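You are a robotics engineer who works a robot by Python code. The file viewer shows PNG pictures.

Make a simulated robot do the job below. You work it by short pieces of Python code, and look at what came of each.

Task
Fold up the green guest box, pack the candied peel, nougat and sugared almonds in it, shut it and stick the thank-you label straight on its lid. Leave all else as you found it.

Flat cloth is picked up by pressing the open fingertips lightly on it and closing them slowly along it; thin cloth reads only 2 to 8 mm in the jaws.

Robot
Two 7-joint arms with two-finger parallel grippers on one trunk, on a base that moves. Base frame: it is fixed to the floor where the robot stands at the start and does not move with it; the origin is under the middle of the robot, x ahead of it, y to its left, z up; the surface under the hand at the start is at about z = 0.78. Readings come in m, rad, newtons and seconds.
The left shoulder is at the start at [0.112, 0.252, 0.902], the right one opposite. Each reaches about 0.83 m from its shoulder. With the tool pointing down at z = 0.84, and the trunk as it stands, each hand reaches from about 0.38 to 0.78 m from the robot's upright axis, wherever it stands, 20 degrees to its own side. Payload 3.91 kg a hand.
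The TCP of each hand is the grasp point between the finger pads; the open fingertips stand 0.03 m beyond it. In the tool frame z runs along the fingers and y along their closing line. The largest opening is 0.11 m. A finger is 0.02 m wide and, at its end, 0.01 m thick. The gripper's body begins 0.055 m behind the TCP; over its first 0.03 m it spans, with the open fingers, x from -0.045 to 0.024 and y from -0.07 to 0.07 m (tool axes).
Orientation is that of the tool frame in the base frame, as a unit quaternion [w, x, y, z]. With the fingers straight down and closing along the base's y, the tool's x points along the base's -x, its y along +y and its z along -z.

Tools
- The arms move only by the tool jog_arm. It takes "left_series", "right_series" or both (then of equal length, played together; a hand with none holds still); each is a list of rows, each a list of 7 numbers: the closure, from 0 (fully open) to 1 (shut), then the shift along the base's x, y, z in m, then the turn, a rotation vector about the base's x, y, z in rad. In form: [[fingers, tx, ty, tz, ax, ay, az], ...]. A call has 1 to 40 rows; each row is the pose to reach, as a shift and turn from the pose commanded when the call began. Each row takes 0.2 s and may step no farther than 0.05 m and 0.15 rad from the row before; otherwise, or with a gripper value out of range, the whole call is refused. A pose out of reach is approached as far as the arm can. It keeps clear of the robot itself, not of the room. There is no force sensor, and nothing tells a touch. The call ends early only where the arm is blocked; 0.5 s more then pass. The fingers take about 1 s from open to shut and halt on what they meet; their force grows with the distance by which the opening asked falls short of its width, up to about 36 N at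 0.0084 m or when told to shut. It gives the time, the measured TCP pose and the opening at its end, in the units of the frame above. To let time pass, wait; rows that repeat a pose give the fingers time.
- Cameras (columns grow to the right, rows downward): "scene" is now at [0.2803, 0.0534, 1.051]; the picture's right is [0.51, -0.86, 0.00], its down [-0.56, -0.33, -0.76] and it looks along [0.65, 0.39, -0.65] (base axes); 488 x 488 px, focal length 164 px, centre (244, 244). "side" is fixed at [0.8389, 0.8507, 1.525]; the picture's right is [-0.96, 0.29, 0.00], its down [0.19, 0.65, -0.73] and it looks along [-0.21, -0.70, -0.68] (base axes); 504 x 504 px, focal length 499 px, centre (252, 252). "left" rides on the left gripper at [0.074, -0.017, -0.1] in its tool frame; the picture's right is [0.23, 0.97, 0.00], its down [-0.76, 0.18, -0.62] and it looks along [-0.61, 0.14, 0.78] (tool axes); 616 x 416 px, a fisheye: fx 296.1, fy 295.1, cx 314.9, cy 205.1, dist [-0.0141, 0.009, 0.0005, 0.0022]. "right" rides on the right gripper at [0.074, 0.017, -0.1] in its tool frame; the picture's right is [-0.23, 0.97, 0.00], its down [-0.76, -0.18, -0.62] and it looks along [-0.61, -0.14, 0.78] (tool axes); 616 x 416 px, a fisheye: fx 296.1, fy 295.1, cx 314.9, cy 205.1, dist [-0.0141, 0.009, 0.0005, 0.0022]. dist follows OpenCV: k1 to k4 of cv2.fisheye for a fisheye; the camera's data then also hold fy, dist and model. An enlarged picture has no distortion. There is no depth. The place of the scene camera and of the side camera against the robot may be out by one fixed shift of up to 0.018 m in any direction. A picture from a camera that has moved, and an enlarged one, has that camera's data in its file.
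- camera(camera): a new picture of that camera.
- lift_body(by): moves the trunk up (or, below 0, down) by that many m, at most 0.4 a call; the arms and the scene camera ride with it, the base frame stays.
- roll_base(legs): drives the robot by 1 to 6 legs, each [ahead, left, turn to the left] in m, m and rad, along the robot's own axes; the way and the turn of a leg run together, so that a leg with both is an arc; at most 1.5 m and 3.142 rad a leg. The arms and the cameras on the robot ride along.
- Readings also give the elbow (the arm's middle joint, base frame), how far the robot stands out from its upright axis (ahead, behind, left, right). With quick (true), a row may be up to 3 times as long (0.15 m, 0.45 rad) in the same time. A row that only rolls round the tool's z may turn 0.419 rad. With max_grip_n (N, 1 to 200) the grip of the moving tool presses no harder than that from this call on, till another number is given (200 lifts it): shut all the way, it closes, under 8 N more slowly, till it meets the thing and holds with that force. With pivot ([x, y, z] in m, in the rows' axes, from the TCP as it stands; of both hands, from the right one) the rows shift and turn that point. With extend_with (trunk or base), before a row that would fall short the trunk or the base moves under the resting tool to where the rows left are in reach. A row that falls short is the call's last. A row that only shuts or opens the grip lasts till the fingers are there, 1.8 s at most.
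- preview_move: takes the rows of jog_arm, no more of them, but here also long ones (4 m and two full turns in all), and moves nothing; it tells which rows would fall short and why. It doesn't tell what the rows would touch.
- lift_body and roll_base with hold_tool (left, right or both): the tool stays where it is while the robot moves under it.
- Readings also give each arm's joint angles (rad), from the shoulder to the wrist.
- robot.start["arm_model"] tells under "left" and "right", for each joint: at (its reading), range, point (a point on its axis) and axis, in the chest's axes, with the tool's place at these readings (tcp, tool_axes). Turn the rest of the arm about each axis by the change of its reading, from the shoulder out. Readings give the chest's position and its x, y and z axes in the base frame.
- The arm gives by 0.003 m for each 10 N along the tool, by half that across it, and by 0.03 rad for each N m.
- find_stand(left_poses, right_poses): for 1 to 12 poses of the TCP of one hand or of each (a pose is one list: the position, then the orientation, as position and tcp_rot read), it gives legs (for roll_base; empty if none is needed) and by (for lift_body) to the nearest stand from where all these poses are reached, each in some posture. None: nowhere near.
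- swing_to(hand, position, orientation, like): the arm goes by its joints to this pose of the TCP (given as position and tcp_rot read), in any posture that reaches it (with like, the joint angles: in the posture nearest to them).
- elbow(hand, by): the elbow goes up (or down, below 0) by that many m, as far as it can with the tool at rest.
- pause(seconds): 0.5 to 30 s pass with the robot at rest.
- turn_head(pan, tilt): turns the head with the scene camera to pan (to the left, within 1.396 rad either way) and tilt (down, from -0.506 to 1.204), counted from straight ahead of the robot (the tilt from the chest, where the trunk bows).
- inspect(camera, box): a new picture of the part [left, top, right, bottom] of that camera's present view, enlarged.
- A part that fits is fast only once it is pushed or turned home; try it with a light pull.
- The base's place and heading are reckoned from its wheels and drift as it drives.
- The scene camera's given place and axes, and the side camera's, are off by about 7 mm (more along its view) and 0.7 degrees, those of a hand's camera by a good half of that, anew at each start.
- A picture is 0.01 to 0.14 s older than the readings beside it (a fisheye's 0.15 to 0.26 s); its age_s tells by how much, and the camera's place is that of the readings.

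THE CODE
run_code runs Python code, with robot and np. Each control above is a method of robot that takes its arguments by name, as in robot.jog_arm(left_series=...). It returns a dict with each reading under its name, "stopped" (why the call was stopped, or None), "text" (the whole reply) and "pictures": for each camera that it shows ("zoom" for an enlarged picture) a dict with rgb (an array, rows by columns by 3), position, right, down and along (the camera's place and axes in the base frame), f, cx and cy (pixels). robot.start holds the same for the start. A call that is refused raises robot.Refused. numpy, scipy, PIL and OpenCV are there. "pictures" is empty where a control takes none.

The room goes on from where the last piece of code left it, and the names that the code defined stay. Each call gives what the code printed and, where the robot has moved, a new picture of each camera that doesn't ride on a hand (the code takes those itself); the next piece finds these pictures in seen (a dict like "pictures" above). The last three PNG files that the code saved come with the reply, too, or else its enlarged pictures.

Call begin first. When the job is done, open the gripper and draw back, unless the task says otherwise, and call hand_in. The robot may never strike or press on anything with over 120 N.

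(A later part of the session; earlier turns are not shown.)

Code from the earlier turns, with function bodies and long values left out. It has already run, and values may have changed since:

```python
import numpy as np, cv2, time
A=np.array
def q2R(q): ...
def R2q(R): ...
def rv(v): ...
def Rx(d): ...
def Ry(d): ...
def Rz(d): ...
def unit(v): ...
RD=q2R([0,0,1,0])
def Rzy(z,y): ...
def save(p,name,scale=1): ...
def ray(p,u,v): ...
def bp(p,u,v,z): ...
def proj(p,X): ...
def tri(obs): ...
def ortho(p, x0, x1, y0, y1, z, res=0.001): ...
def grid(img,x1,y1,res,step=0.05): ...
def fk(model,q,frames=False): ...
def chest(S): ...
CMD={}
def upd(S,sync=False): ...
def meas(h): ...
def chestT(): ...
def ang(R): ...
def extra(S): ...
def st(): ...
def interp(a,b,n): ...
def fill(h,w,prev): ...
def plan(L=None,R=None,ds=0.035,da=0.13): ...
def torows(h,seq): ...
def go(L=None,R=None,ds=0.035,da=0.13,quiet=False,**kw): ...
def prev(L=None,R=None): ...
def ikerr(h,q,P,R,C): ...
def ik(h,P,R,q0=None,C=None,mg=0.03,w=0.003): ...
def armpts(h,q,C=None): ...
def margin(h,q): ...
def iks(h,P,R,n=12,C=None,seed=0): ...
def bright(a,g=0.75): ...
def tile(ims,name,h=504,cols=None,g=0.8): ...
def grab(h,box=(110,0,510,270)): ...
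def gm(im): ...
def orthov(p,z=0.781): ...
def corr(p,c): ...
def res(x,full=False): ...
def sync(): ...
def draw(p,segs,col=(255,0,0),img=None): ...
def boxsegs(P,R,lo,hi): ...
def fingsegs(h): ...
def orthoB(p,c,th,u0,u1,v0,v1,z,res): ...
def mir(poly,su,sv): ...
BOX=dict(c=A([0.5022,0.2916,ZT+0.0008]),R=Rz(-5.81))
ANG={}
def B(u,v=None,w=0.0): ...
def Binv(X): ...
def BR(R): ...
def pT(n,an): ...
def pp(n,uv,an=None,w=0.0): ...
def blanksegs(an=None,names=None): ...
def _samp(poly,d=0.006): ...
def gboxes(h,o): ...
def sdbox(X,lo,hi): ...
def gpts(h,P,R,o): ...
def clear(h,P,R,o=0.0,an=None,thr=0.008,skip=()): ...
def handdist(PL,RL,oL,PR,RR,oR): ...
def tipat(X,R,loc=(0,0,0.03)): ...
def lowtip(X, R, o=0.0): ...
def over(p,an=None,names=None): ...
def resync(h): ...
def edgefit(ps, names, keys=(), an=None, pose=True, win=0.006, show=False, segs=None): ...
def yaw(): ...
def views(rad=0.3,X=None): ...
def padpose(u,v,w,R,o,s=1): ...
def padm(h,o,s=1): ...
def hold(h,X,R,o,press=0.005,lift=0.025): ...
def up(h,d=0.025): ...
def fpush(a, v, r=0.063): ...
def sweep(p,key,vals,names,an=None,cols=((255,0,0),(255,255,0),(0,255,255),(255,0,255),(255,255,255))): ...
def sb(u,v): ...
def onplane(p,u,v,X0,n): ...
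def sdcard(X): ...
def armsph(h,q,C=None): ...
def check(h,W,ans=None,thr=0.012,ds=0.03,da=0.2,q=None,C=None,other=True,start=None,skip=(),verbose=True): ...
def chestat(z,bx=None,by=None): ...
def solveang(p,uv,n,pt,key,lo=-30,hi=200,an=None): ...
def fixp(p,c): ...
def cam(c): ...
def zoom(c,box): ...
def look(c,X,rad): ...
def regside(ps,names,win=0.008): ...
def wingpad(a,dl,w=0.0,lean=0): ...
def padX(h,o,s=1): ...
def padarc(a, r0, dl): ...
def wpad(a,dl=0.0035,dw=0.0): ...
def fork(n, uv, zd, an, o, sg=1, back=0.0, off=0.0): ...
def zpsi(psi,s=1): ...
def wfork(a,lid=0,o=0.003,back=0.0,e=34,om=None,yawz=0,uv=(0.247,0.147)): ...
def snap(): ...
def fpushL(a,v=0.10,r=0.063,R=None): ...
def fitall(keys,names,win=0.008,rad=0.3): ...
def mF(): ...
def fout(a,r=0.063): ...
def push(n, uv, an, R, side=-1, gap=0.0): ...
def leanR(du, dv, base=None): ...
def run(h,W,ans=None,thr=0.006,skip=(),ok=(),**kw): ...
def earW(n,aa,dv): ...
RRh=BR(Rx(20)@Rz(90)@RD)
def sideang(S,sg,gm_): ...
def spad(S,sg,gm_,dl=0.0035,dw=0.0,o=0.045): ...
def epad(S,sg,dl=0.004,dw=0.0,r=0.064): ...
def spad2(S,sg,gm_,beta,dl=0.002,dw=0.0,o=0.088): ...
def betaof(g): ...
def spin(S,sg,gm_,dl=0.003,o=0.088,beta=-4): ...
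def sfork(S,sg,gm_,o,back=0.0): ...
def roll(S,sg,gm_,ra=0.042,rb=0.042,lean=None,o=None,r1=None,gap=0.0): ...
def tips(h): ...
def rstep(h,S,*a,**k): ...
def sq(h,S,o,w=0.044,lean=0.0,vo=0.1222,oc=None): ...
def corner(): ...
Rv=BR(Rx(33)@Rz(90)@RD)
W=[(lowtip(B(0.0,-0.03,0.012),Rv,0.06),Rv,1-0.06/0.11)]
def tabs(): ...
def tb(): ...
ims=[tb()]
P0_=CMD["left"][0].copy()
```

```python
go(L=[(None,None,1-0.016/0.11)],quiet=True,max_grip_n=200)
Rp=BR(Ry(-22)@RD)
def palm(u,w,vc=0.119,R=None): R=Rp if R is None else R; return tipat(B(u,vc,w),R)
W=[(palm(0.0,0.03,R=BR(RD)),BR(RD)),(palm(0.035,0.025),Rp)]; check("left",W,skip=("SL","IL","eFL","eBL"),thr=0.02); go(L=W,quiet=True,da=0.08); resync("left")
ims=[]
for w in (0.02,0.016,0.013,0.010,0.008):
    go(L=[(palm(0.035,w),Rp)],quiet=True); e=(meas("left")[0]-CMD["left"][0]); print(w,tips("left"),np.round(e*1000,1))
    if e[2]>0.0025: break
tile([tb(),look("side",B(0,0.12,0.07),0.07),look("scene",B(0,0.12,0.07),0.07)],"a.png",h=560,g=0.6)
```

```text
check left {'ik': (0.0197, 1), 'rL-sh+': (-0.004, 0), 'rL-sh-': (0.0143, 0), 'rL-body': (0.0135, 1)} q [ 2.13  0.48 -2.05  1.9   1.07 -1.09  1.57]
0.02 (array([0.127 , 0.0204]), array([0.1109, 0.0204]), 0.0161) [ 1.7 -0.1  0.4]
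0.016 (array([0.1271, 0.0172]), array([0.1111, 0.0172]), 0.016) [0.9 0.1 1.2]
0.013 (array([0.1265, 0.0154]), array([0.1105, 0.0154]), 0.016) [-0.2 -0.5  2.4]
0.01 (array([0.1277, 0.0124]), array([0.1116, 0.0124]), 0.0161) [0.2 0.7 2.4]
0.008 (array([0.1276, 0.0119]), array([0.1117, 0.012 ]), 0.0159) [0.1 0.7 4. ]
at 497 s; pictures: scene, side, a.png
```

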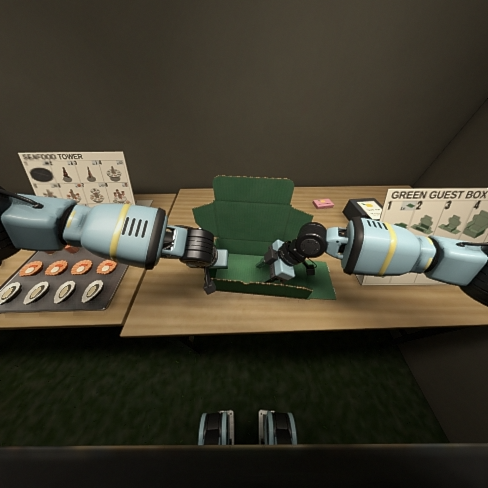

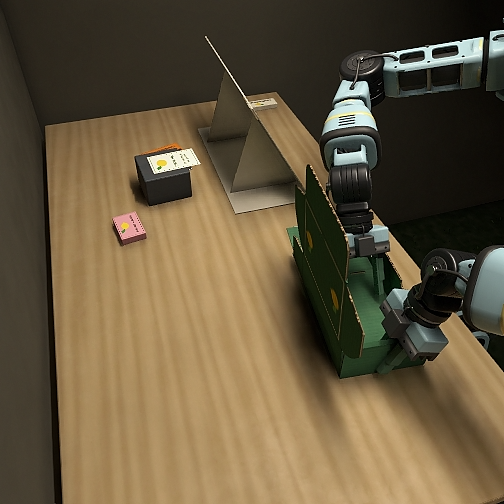

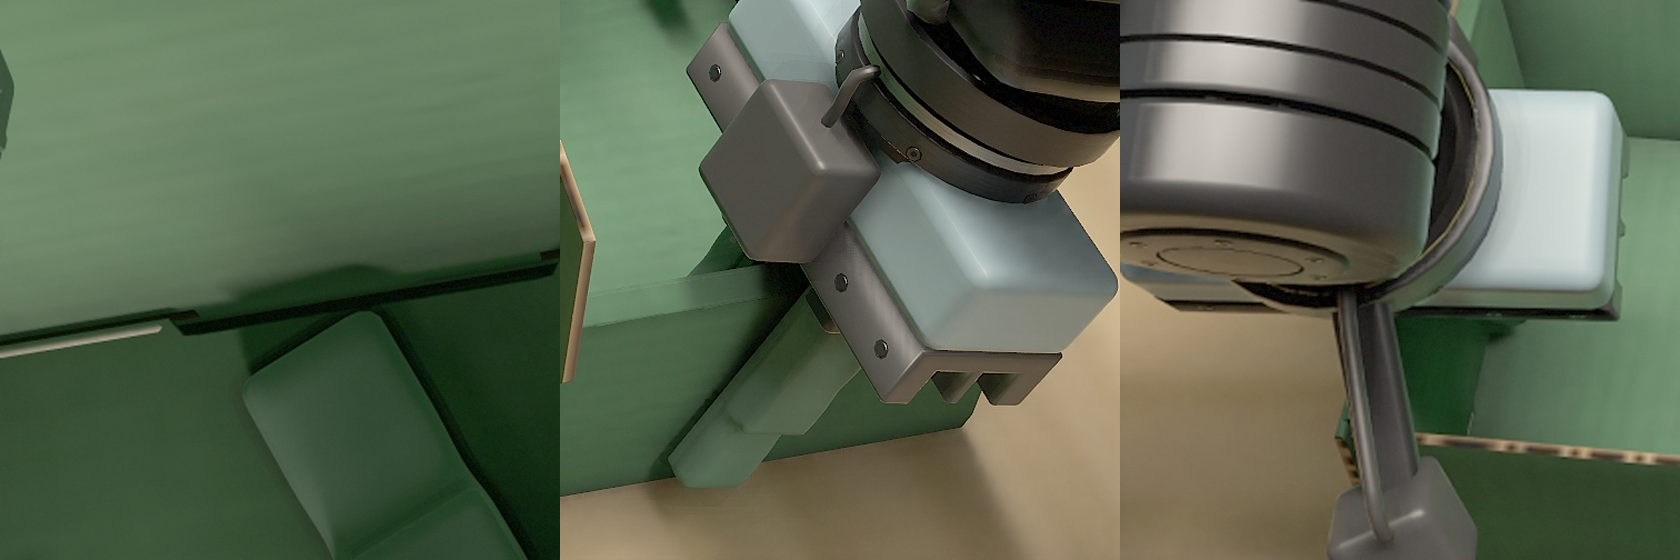

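```python
ps=[look("scene",B(0.02,0,0.03),0.3),look("side",B(0.02,0.03,0.06),0.3)]
BOX["c"][:2]+=[0.018,0.0]; BOX["R"]=Rz(-6.5)
d=edgefit(ps,["IR","T","WL","WR","eBR"],keys=["lid"],win=0.02); d=edgefit(ps,["IR","T","WL","WR","eBR"],keys=["lid"],win=0.008,an=d); ANG["lid"]=float(d["lid"])
ANG.update(SL=90,rL=90,IL=85); print(tips("left"),Binv(meas("left")[0]),Binv(meas("right")[0]))
tile([over(ps[0]),over(ps[1]),tb()],"a.png",h=600,g=0.7)
```

```text
fit n 74 med mm 0.35 c [0.4671 0.3375 0.781 ] yaw -4.92 {'lid': np.float64(-4.7)}
fit n 77 med mm 0.35 c [0.4671 0.3375 0.781 ] yaw -4.89 {'lid': np.float64(-4.7)}
(array([0.1266, 0.0119]), array([0.1107, 0.012 ]), 0.0159) [-0.0042  0.1181  0.0398] [-0.0184 -0.0503  0.0436]
at 497 s; pictures: a.png
```

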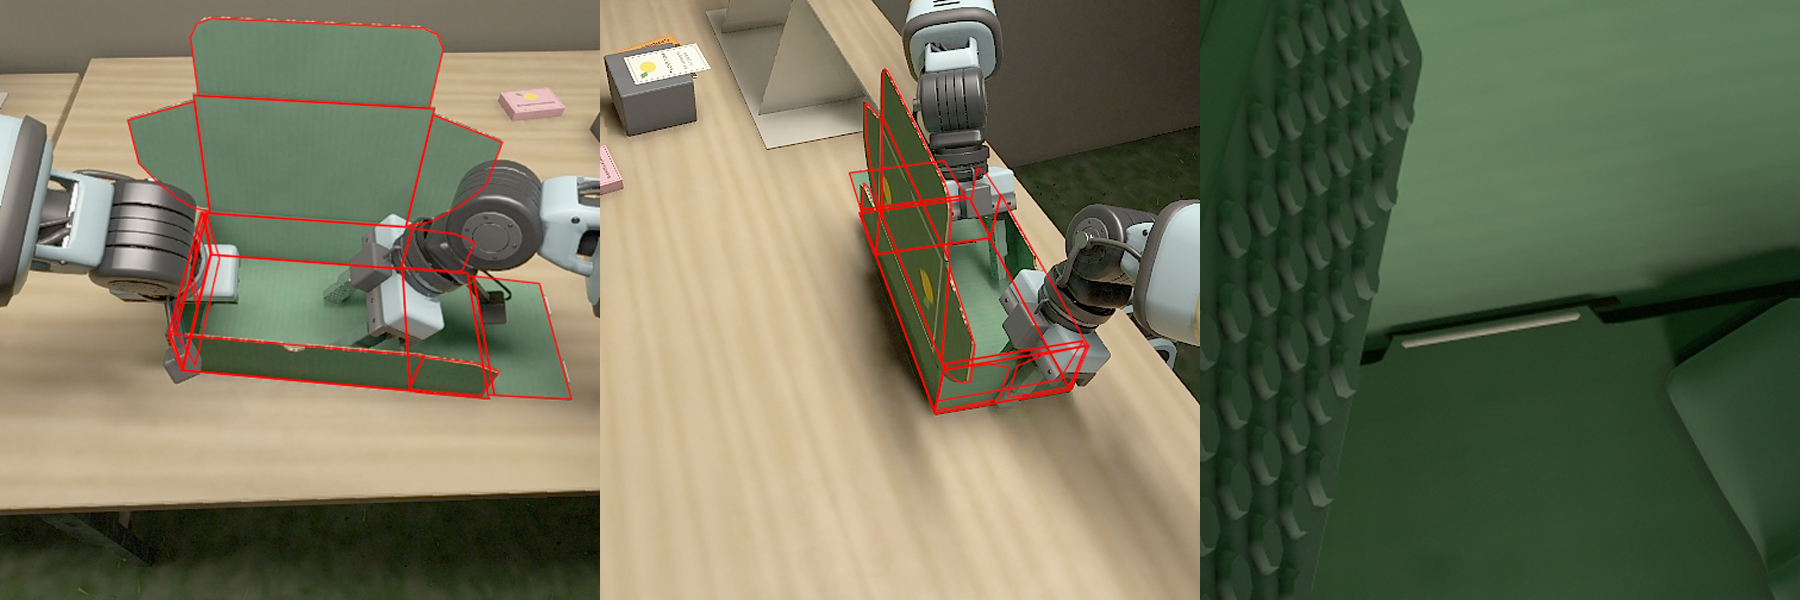

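```python
resync("right"); Rv=BR(Rx(33)@Rz(90)@RD)
go(R=[(lowtip(B(0.0,-0.03,0.012),Rv,0.06),Rv)],quiet=True); hold("right",B(0.0,-0.03,0),Rv,0.06,press=0.005,lift=0.01)
Rp=BR(Ry(-22)@RD)
go(L=[(meas("left")[0]+[0,0,0.006],)],quiet=True); go(L=[(palm(0.035,0.018,0.1185),Rp)],quiet=True); resync("left"); go(L=[(palm(0.035,0.016,0.1178),Rp)],quiet=True)
go(L=[(None,None,1.0)],quiet=True,max_grip_n=20); upd(robot.pause(seconds=0.5)); print(tips("left"))
go(L=[(None,None,1.0)],quiet=True,max_grip_n=4); upd(robot.pause(seconds=0.5)); print(tips("left")); ims=[tb()]
for w in (0.010,0.006,0.002,-0.002,-0.005):
    go(L=[(palm(0.035,w,0.1178),Rp)],quiet=True); e=(meas("left")[0]-CMD["left"][0]); print(w,tips("left"),np.round(e*1000,1)); ims.append(tb())
    if e[2]>0.013: break
tile([i["rgb"][170:430] for i in ims],"a.png",h=330,cols=2,g=0.55)
```

```text
(array([0.1224, 0.0159]), array([0.1138, 0.0159]), 0.0086)
(array([0.1224, 0.0159]), array([0.1138, 0.0159]), 0.0086)
0.01 (array([0.1224, 0.0159]), array([0.1138, 0.0159]), 0.0086) [0.6 0.2 5.9]
0.006 (array([0.1224, 0.0159]), array([0.1137, 0.0159]), 0.0087) [0.6 0.2 9.9]
0.002 (array([0.1224, 0.0158]), array([0.1137, 0.0158]), 0.0087) [ 0.6  0.2 13.8]
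at 506 s; pictures: scene, side, a.png
```

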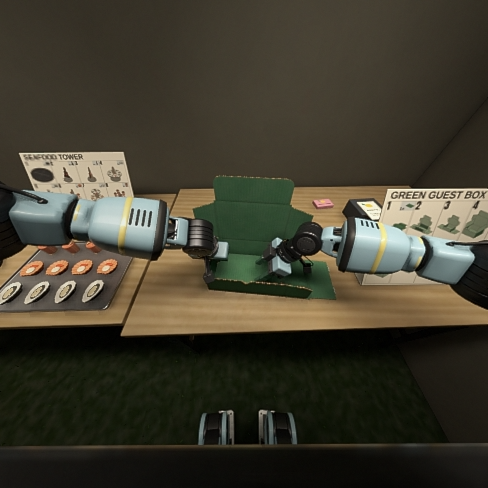

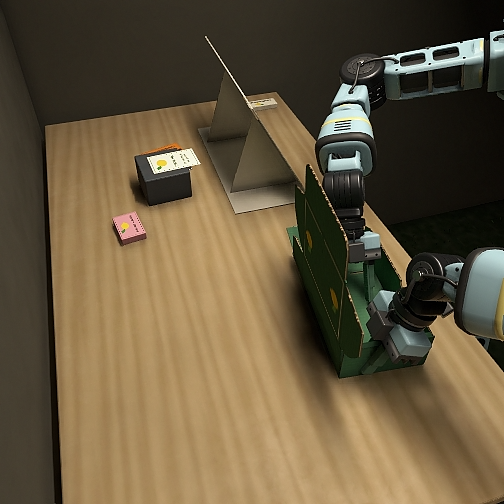

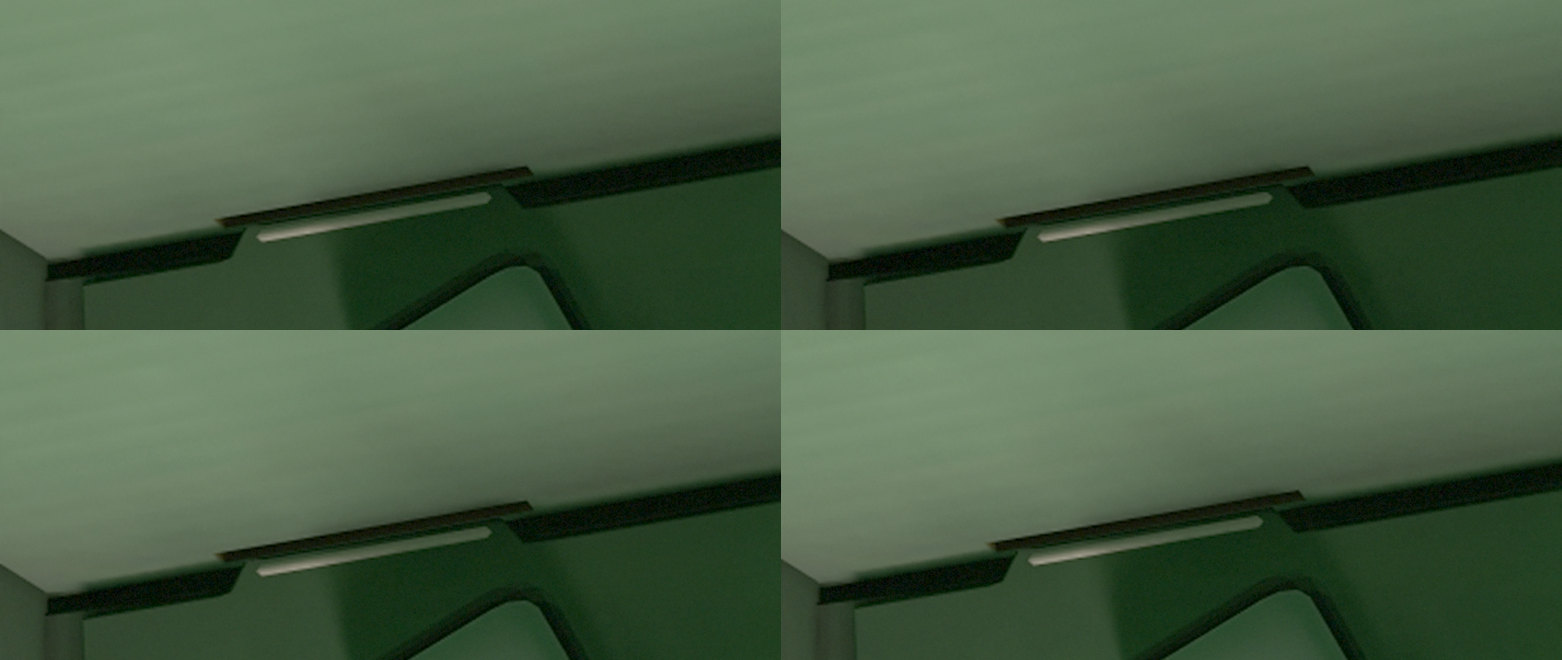

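```python
go(L=[(palm(0.035,0.009,0.1178),Rp)],quiet=True); print(tips("left")); ims=[tb()]
for o in (0.011,0.0145,0.02):
    go(L=[(None,None,1-o/0.11)],quiet=True,max_grip_n=200); upd(robot.pause(seconds=0.5)); e=(meas("left")[0]-CMD["left"][0]); print(o,tips("left"),np.round(e*1000,1)); ims.append(tb())
tile([i["rgb"][170:430] for i in ims],"a.png",h=330,cols=2,g=0.55)
```

```text
(array([0.1224, 0.0158]), array([0.1137, 0.0158]), 0.0087)
0.011 (array([0.1233, 0.012 ]), array([0.1119, 0.012 ]), 0.0114) [-0.8 -0.2  3. ]
0.0145 (array([0.1244, 0.0118]), array([0.11  , 0.0118]), 0.0144) [-1.  -0.5  2.8]
0.02 (array([0.1279, 0.0121]), array([0.1072, 0.0121]), 0.0207) [-0.8 -0.3  3.1]
at 510 s; pictures: scene, side, a.png
```

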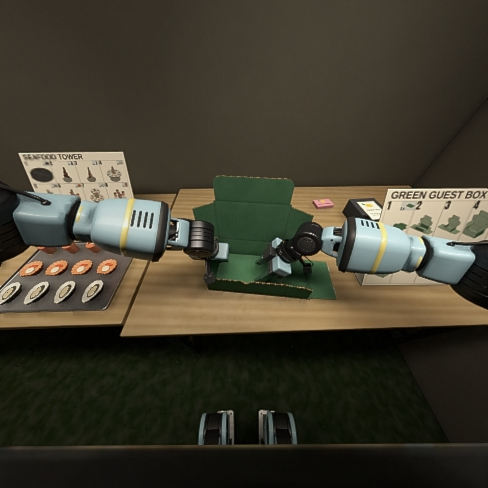

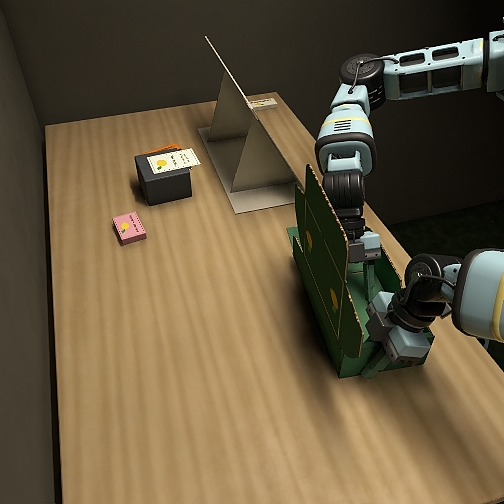

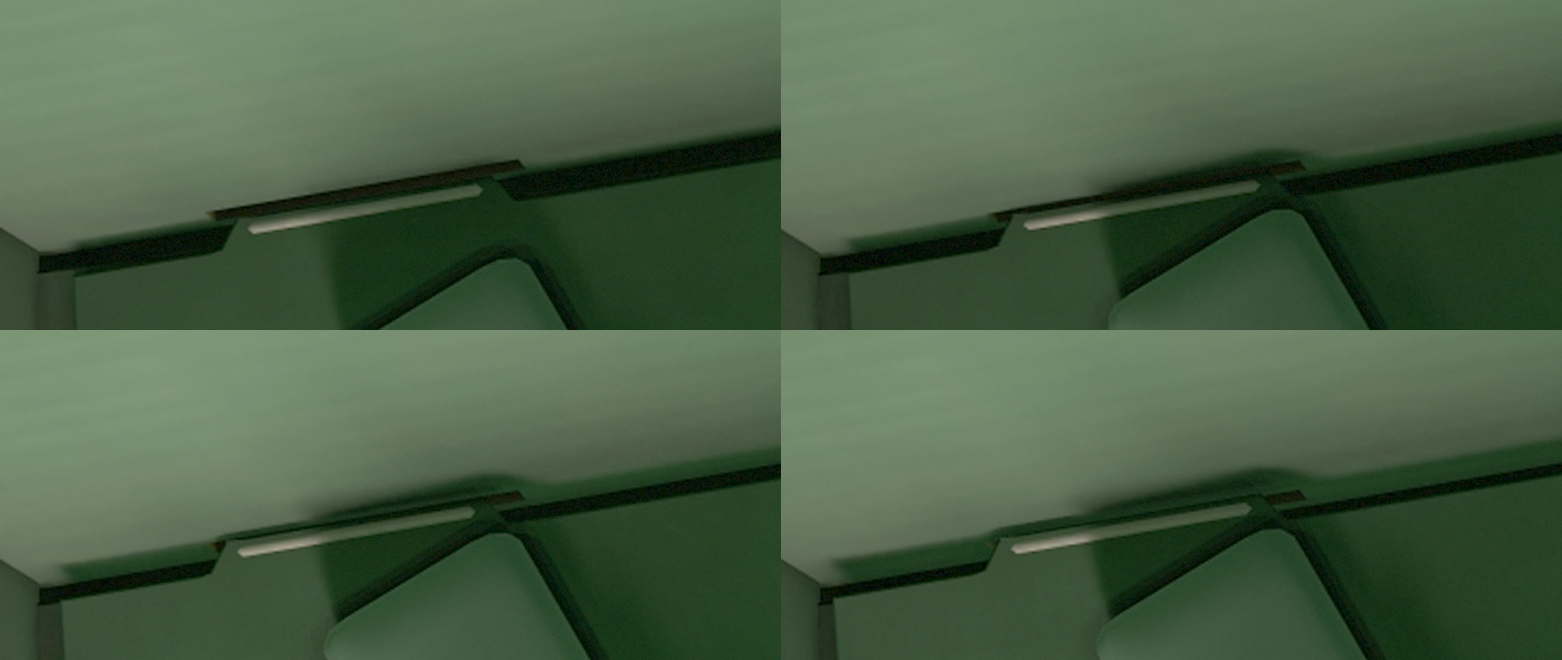

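```python
go(L=[(palm(0.035,0.016,0.1178),Rp)],quiet=True)
go(L=[(None,None,1-0.0108/0.11)],quiet=True); upd(robot.pause(seconds=1.0)); print(tips("left")); ims=[tb()]
for w in (0.010,0.006,0.003,0.0,-0.003):
    go(L=[(palm(0.035,w,0.1178),Rp)],quiet=True); e=(meas("left")[0]-CMD["left"][0]); print(w,tips("left"),np.round(e*1000,1)); ims.append(tb())
    if e[2]>0.013: break
tile([i["rgb"][170:430] for i in ims],"a.png",h=330,cols=2,g=0.55)
```

```text
(array([0.1237, 0.0163]), array([0.1128, 0.0162]), 0.0109)
0.01 (array([0.123 , 0.0134]), array([0.1121, 0.0133]), 0.0109) [ 1.4 -0.5  3.3]
0.006 (array([0.1243, 0.0115]), array([0.1133, 0.0115]), 0.011) [2.1 0.7 5.5]
0.003 (array([0.1233, 0.0112]), array([0.1122, 0.0111]), 0.0111) [ 2.  -0.4  8.2]
0.0 (array([0.1236, 0.0094]), array([0.1118, 0.0093]), 0.0118) [ 1.7 -0.5  9.4]
-0.003 (array([0.1242, 0.0084]), array([0.1125, 0.0084]), 0.0117) [ 1.9  0.2 11.5]
at 516 s; pictures: scene, side, a.png
```

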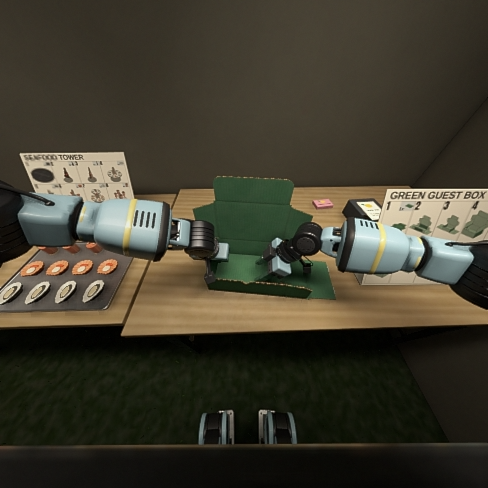

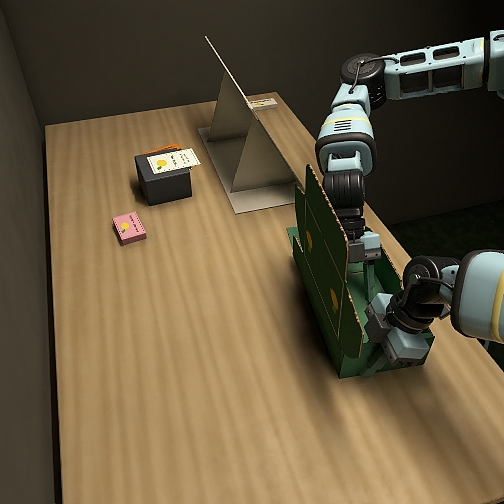

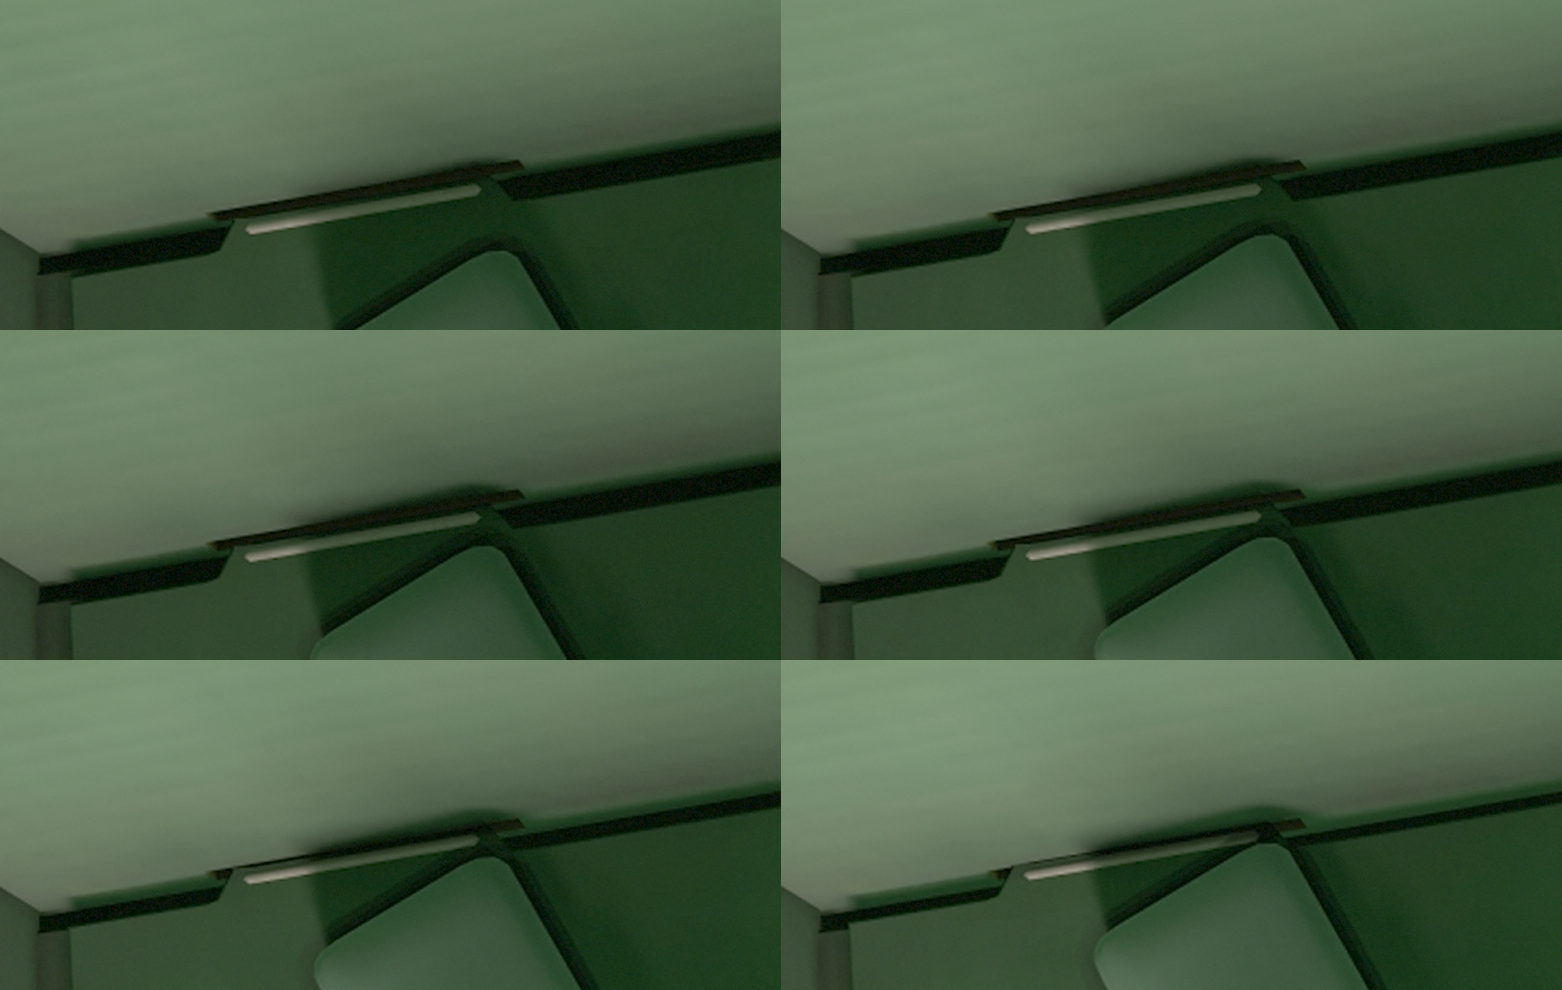

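```python
go(L=[(None,None,1-0.0075/0.11)],quiet=True); upd(robot.pause(seconds=1.0)); print(tips("left")); ims=[tb()]
for w in (-0.006,-0.009):
    go(L=[(palm(0.035,w,0.1178),Rp)],quiet=True); e=(meas("left")[0]-CMD["left"][0]); print(w,tips("left"),np.round(e*1000,1)); ims.append(tb())
st(); ims.append(look("right",B(-0.04,0.114,0.002),0.02))
tile([i["rgb"][170:430] for i in ims],"a.png",h=330,cols=2,g=0.55)
```

```text
(array([0.1236, 0.0081]), array([0.1131, 0.0081]), 0.0105)
-0.006 (array([0.1236, 0.0081]), array([0.1131, 0.0081]), 0.0105) [ 1.8  0.3 14.3]
-0.009 (array([0.1236, 0.0081]), array([0.1131, 0.0081]), 0.0105) [ 1.8  0.3 17.3]
L [0.5026 0.4532 0.8171] err mm [ 1.8  0.3 17.3] rot deg [0.  0.8 0.2] open 0.0105 q [ 2.1   0.43 -2.09  1.74  1.12 -0.98  1.43]
R [0.4625 0.2915 0.8144] err mm [-0.6  0.1  6.8] rot deg [ 0.1 -0.2 -0.2] open 0.0589 q [ 1.74  0.59 -1.66  1.67  1.55 -0.81 -0.48]
at 518 s; pictures: scene, side, a.png
```

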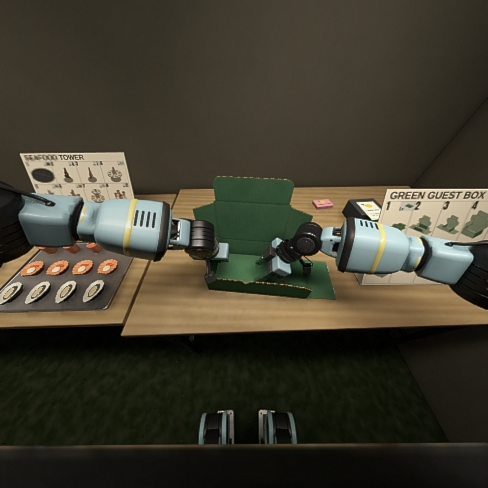

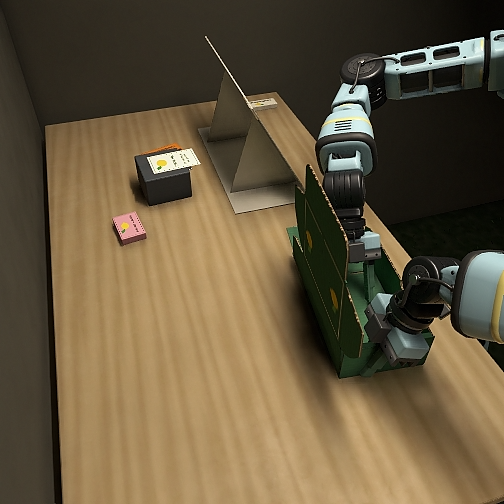

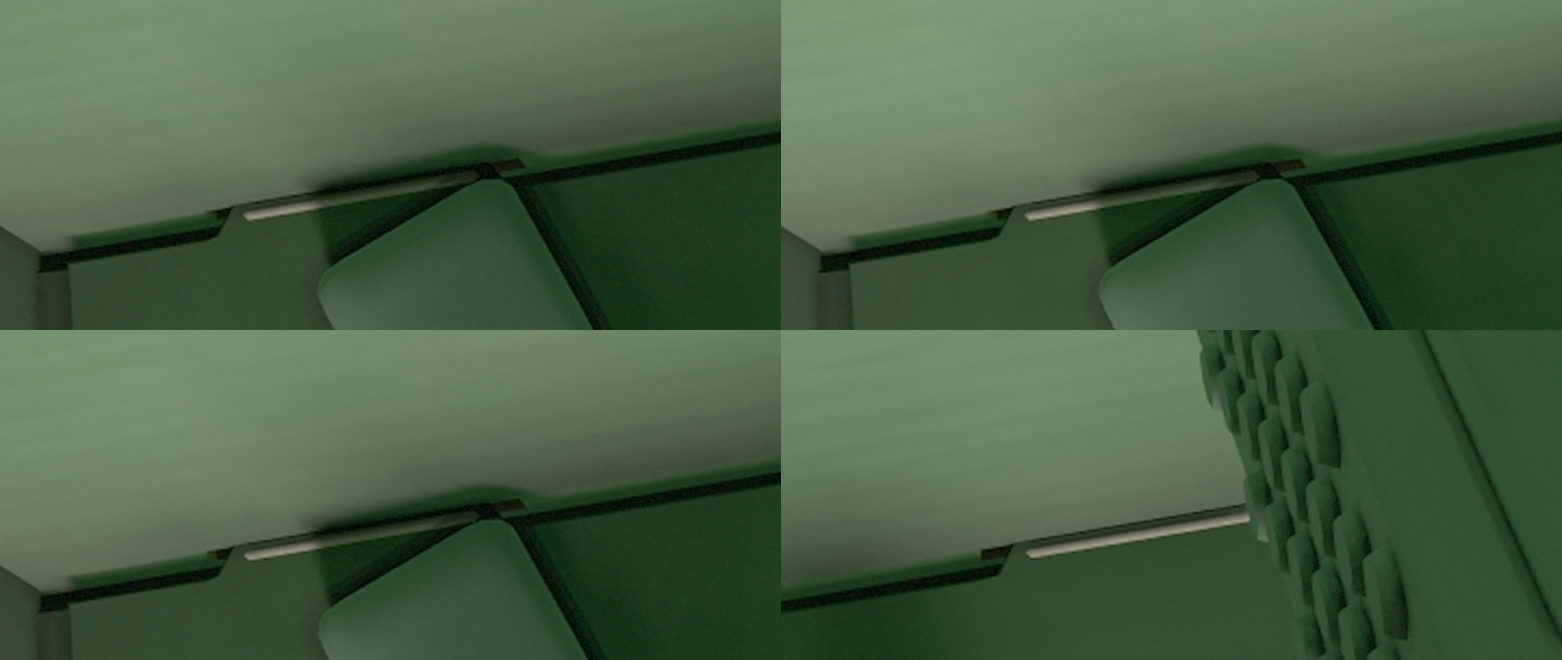

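```python
def palm2(w,lean,vtop=0.1178,u=0.035):
    R=BR(Rx(lean)@Ry(-22)@RD); return (tipat(B(u,vtop+0.072*np.tan(np.radians(lean)),w),R),R)
go(L=[palm2(0.006,0)],quiet=True); print(tips("left")); ims=[tb()]
go(L=[palm2(0.006,3.5)],quiet=True); print(tips("left")); st(); ims.append(tb())
for w in (0.001,-0.003,-0.006):
    go(L=[palm2(w,3.5)],quiet=True); e=(meas("left")[0]-CMD["left"][0]); print(w,tips("left"),np.round(e*1000,1)); ims.append(tb())
st(); ims.append(look("left",B(-0.04,0.114,0.002),0.02))
tile([i["rgb"][170:430] for i in ims],"a.png",h=330,cols=2,g=0.55)
```

```text
(array([0.1233, 0.0094]), array([0.114 , 0.0094]), 0.0093)
(array([0.1247, 0.0097]), array([0.1145, 0.0094]), 0.0102)
L [0.5023 0.4538 0.8185] err mm [ 1.3 -1.8  3.7] rot deg [-1.7  1.  -0.7] open 0.0102 q [ 2.14  0.42 -2.11  1.76  1.14 -1.    1.43]
R [0.4626 0.2916 0.8144] err mm [-0.5  0.2  6.8] rot deg [ 0.  -0.2 -0.3] open 0.0592 q [ 1.76  0.59 -1.66  1.69  1.55 -0.82 -0.46]
0.001 (array([0.1246, 0.0097]), array([0.1145, 0.0094]), 0.0101) [ 1.3 -1.8  8.7]
-0.003 (array([0.1246, 0.0096]), array([0.1144, 0.0093]), 0.0102) [ 1.3 -1.8 12.6]
-0.006 (array([0.1254, 0.0093]), array([0.1152, 0.009 ]), 0.0102) [ 1.3 -1.1 15.3]
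L [0.5023 0.4545 0.8181] err mm [ 1.3 -1.1 15.3] rot deg [-1.6  1.  -0.6] open 0.0102 q [ 2.13  0.42 -2.11  1.75  1.14 -1.    1.43]
R [0.4626 0.2916 0.8144] err mm [-0.5  0.2  6.8] rot deg [ 0.1 -0.2 -0.2] open 0.0592 q [ 1.76  0.59 -1.66  1.69  1.55 -0.82 -0.46]
at 521 s; pictures: scene, side, a.png
```

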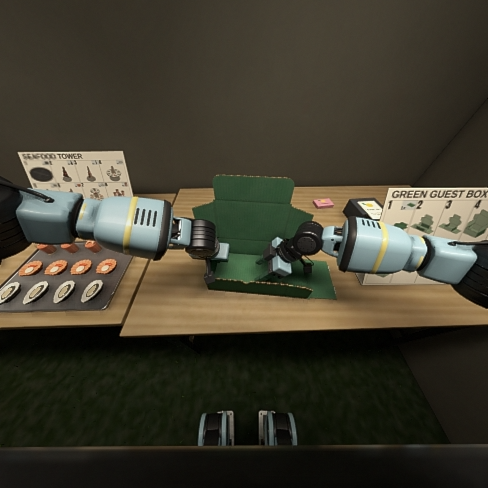

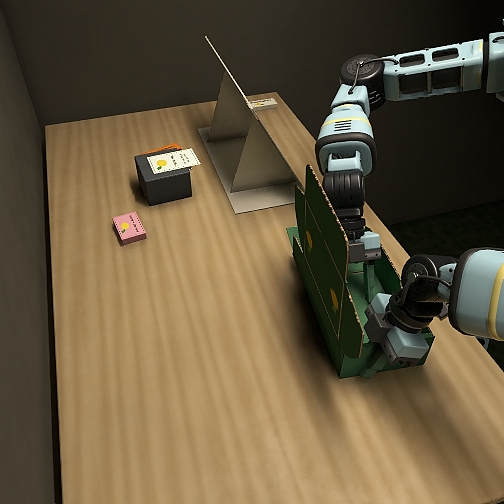

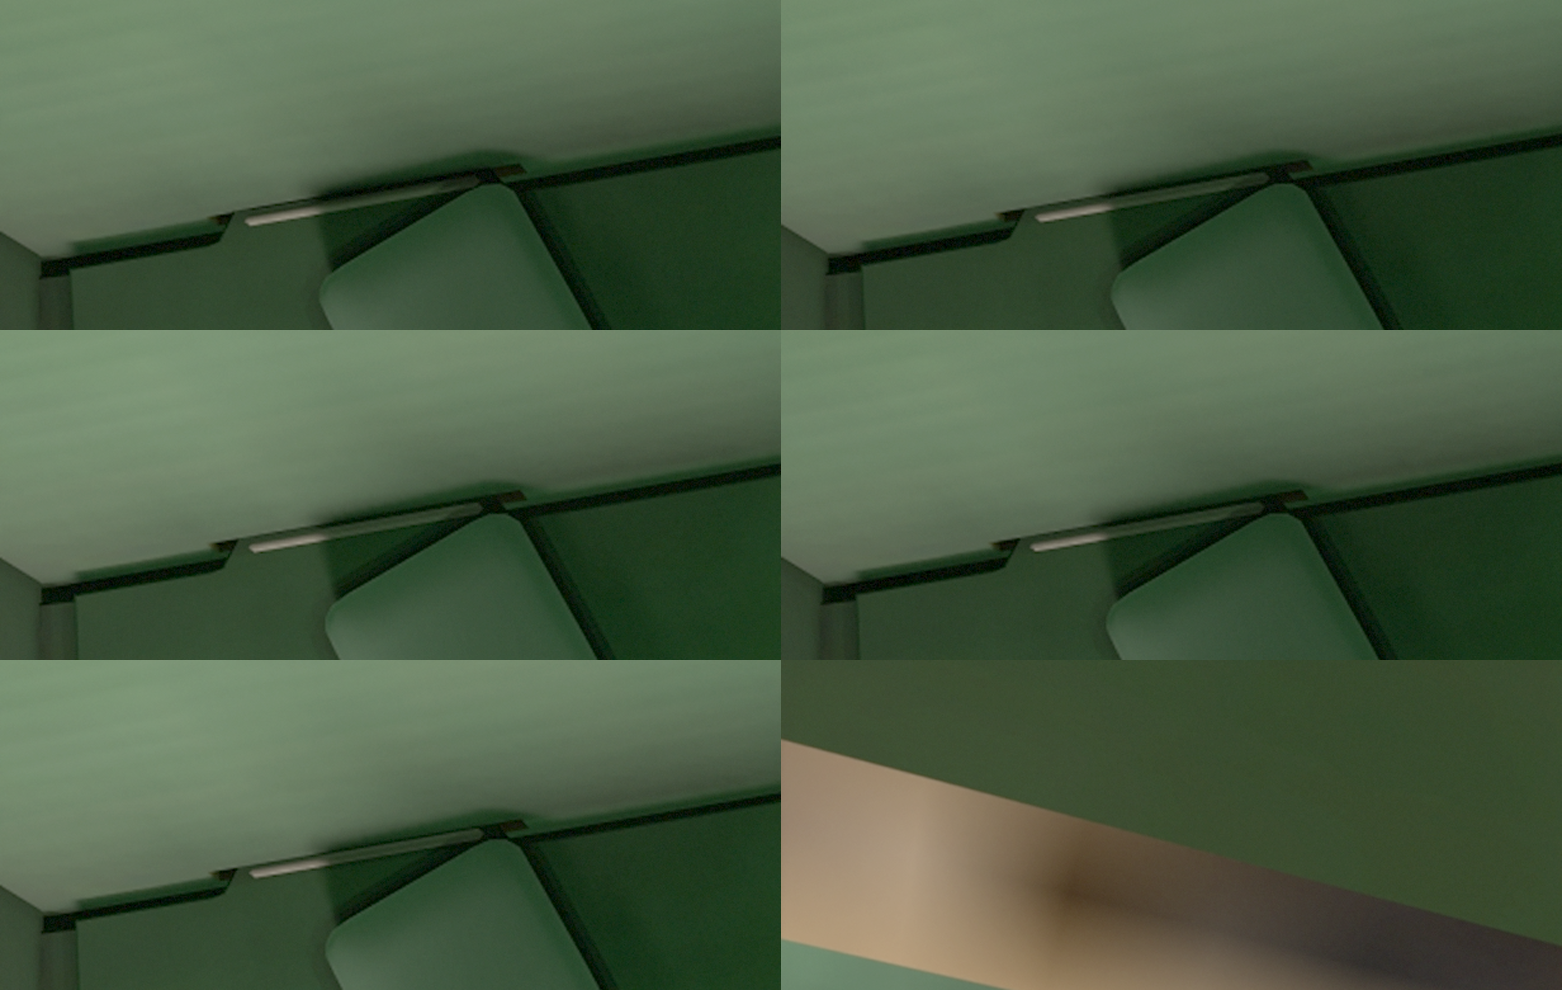

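```python
go(L=[palm2(-0.003,1.5)],quiet=True)
go(L=[(None,None,1-0.022/0.11)],quiet=True); upd(robot.pause(seconds=1.0)); print(tips("left")); ims=[tb()]
for w in (0.003,0.008,0.014,0.025):
    go(L=[palm2(w,0)],quiet=True); e=(meas("left")[0]-CMD["left"][0]); print(w,tips("left"),np.round(e*1000,1)); ims.append(tb())
ims.append(look("right",B(-0.04,0.114,0.002),0.02))
tile([i["rgb"][170:430] for i in ims],"a.png",h=330,cols=2,g=0.55)
```

```text
(array([0.131 , 0.0089]), array([0.1094, 0.0084]), 0.0216)
0.003 (array([0.1286, 0.0083]), array([0.107 , 0.0083]), 0.0216) [ 1.8 -0.2  5.4]
0.008 (array([0.1286, 0.0097]), array([0.107 , 0.0096]), 0.0216) [ 2.9 -0.4  1.7]
0.014 (array([0.1283, 0.0124]), array([0.1067, 0.0122]), 0.0216) [-0.2 -0.5 -1.7]
0.025 (array([0.127 , 0.0248]), array([0.1054, 0.0247]), 0.0216) [-0.4 -1.7 -0.2]
at 526 s; pictures: scene, side, a.png
```

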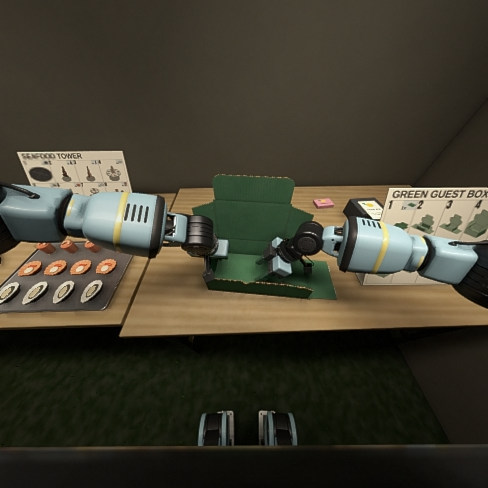

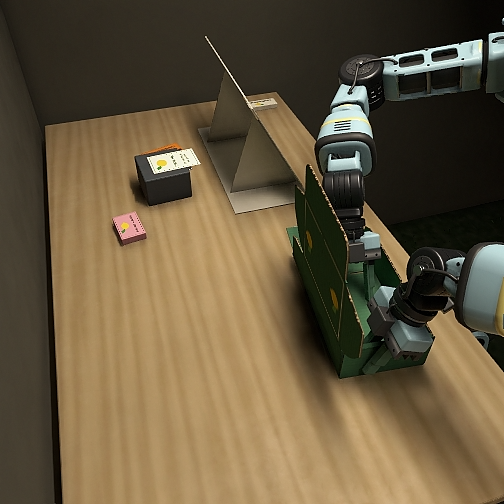

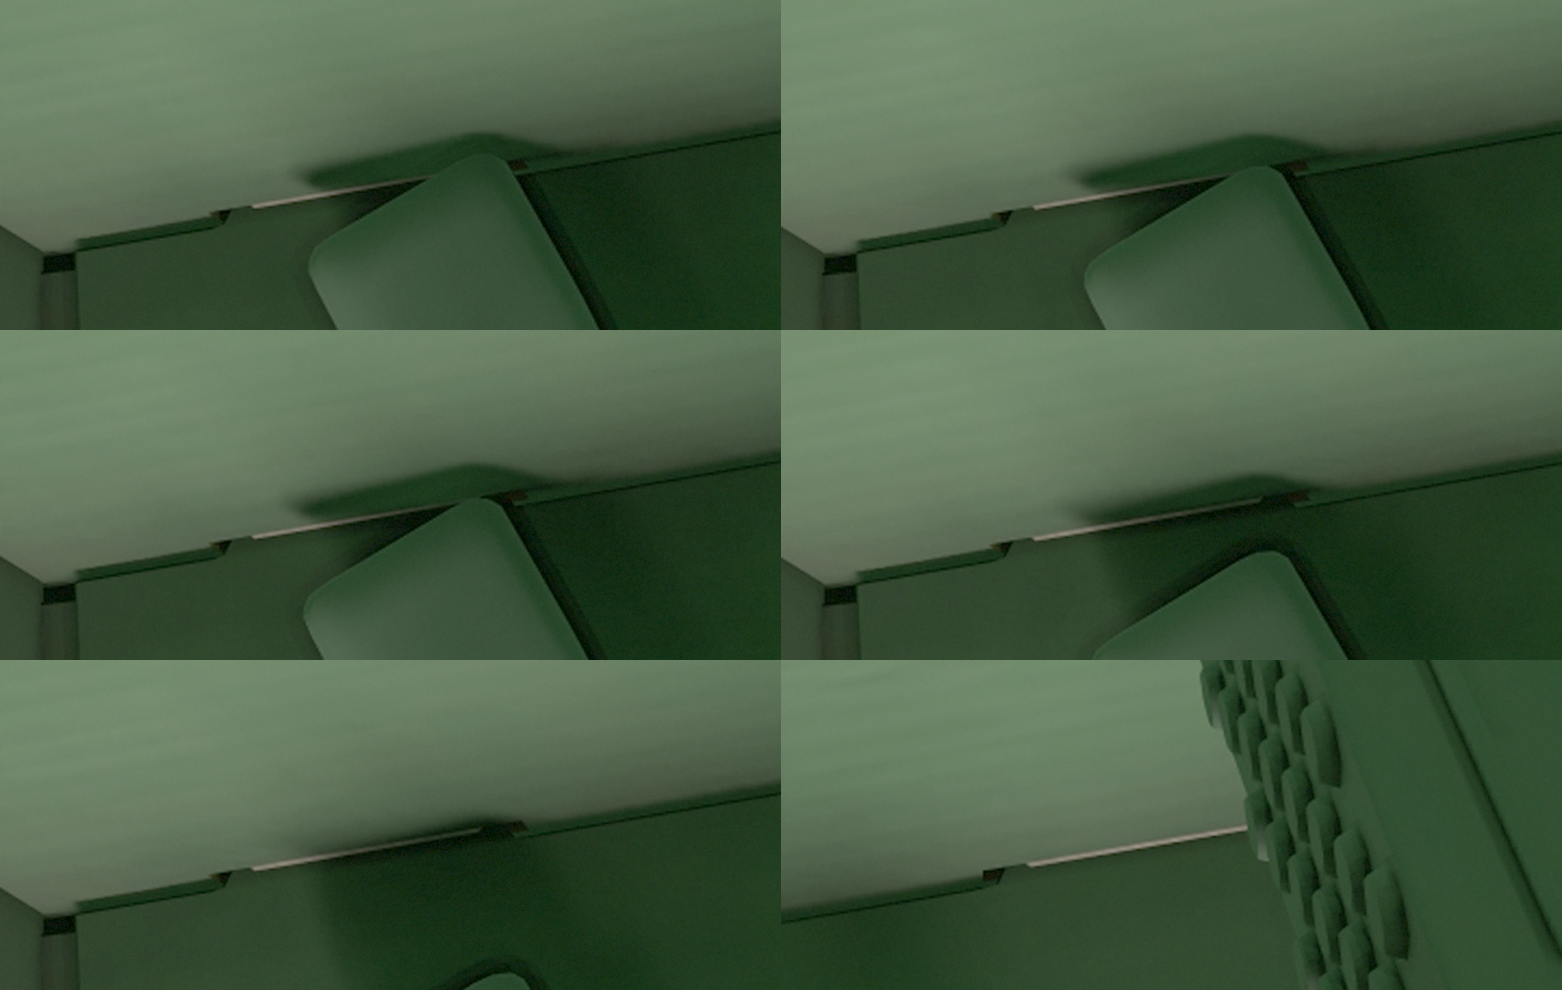

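```python
ANG.update(SL=90,rL=90,IL=90,F=90,B=90)
Rv0=BR(RD)
go(L=[(palm(0.02,0.04,0.1175),Rp),(tipat(B(0,0.1172,0.045),Rv0),Rv0)],quiet=True); resync("left"); go(L=[(tipat(B(0,0.1172,0.045),Rv0),Rv0)],quiet=True)
go(L=[(None,None,1.0)],quiet=True,max_grip_n=15); upd(robot.pause(seconds=0.5)); print(tips("left"))
up("right",0.02); go(R=[(lowtip(B(0.0,-0.05,0.05),RRh,0.06),RRh),(lowtip(B(-0.02,-0.12,0.16),RRh,0.06),RRh)],quiet=True)
def movebox(h,c_new,yaw_new,**k):
    dR=Rz(yaw_new-yaw()); P,R=CMD[h]; cn=A([c_new[0],c_new[1],BOX["c"][2]])
    Pn=cn+dR@(P-BOX["c"]); go(**{h[0].upper():[(Pn,dR@R)]},ds=0.015,da=0.05,quiet=True,**k); BOX["c"]=cn; BOX["R"]=dR@BOX["R"]
movebox("left",(0.44,0.43),0.0)
go(L=[(None,None,1-0.035/0.11)],quiet=True,max_grip_n=200); go(L=[(CMD["left"][0]+[0,0,0.07],),(CMD["left"][0]+[-0.03,0.09,0.14],)],quiet=True)
S=robot.roll_base(legs=[[-0.005,0.085,0.0]]); upd(S,True); print(extra(S),S["robot x, y, heading"])
go(R=[(B(-0.06,-0.27,0.22),BR(RD),1.0)],L=[(B(-0.06,0.29,0.22),BR(RD),1.0)],quiet=True)
NM=["IR","T","WL","WR","eBR"]
ps=[look("scene",B(0.02,0,0.03),0.3),look("side",B(0.02,0.03,0.06),0.3)]; tile([over(p) for p in ps],"a.png",h=700,g=0.9)
```

```text
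(array([0.123 , 0.0463]), array([0.114 , 0.0463]), 0.009)
[] [-0.0486, 0.4239, 0.007]
at 540 s; pictures: scene, side, a.png
```

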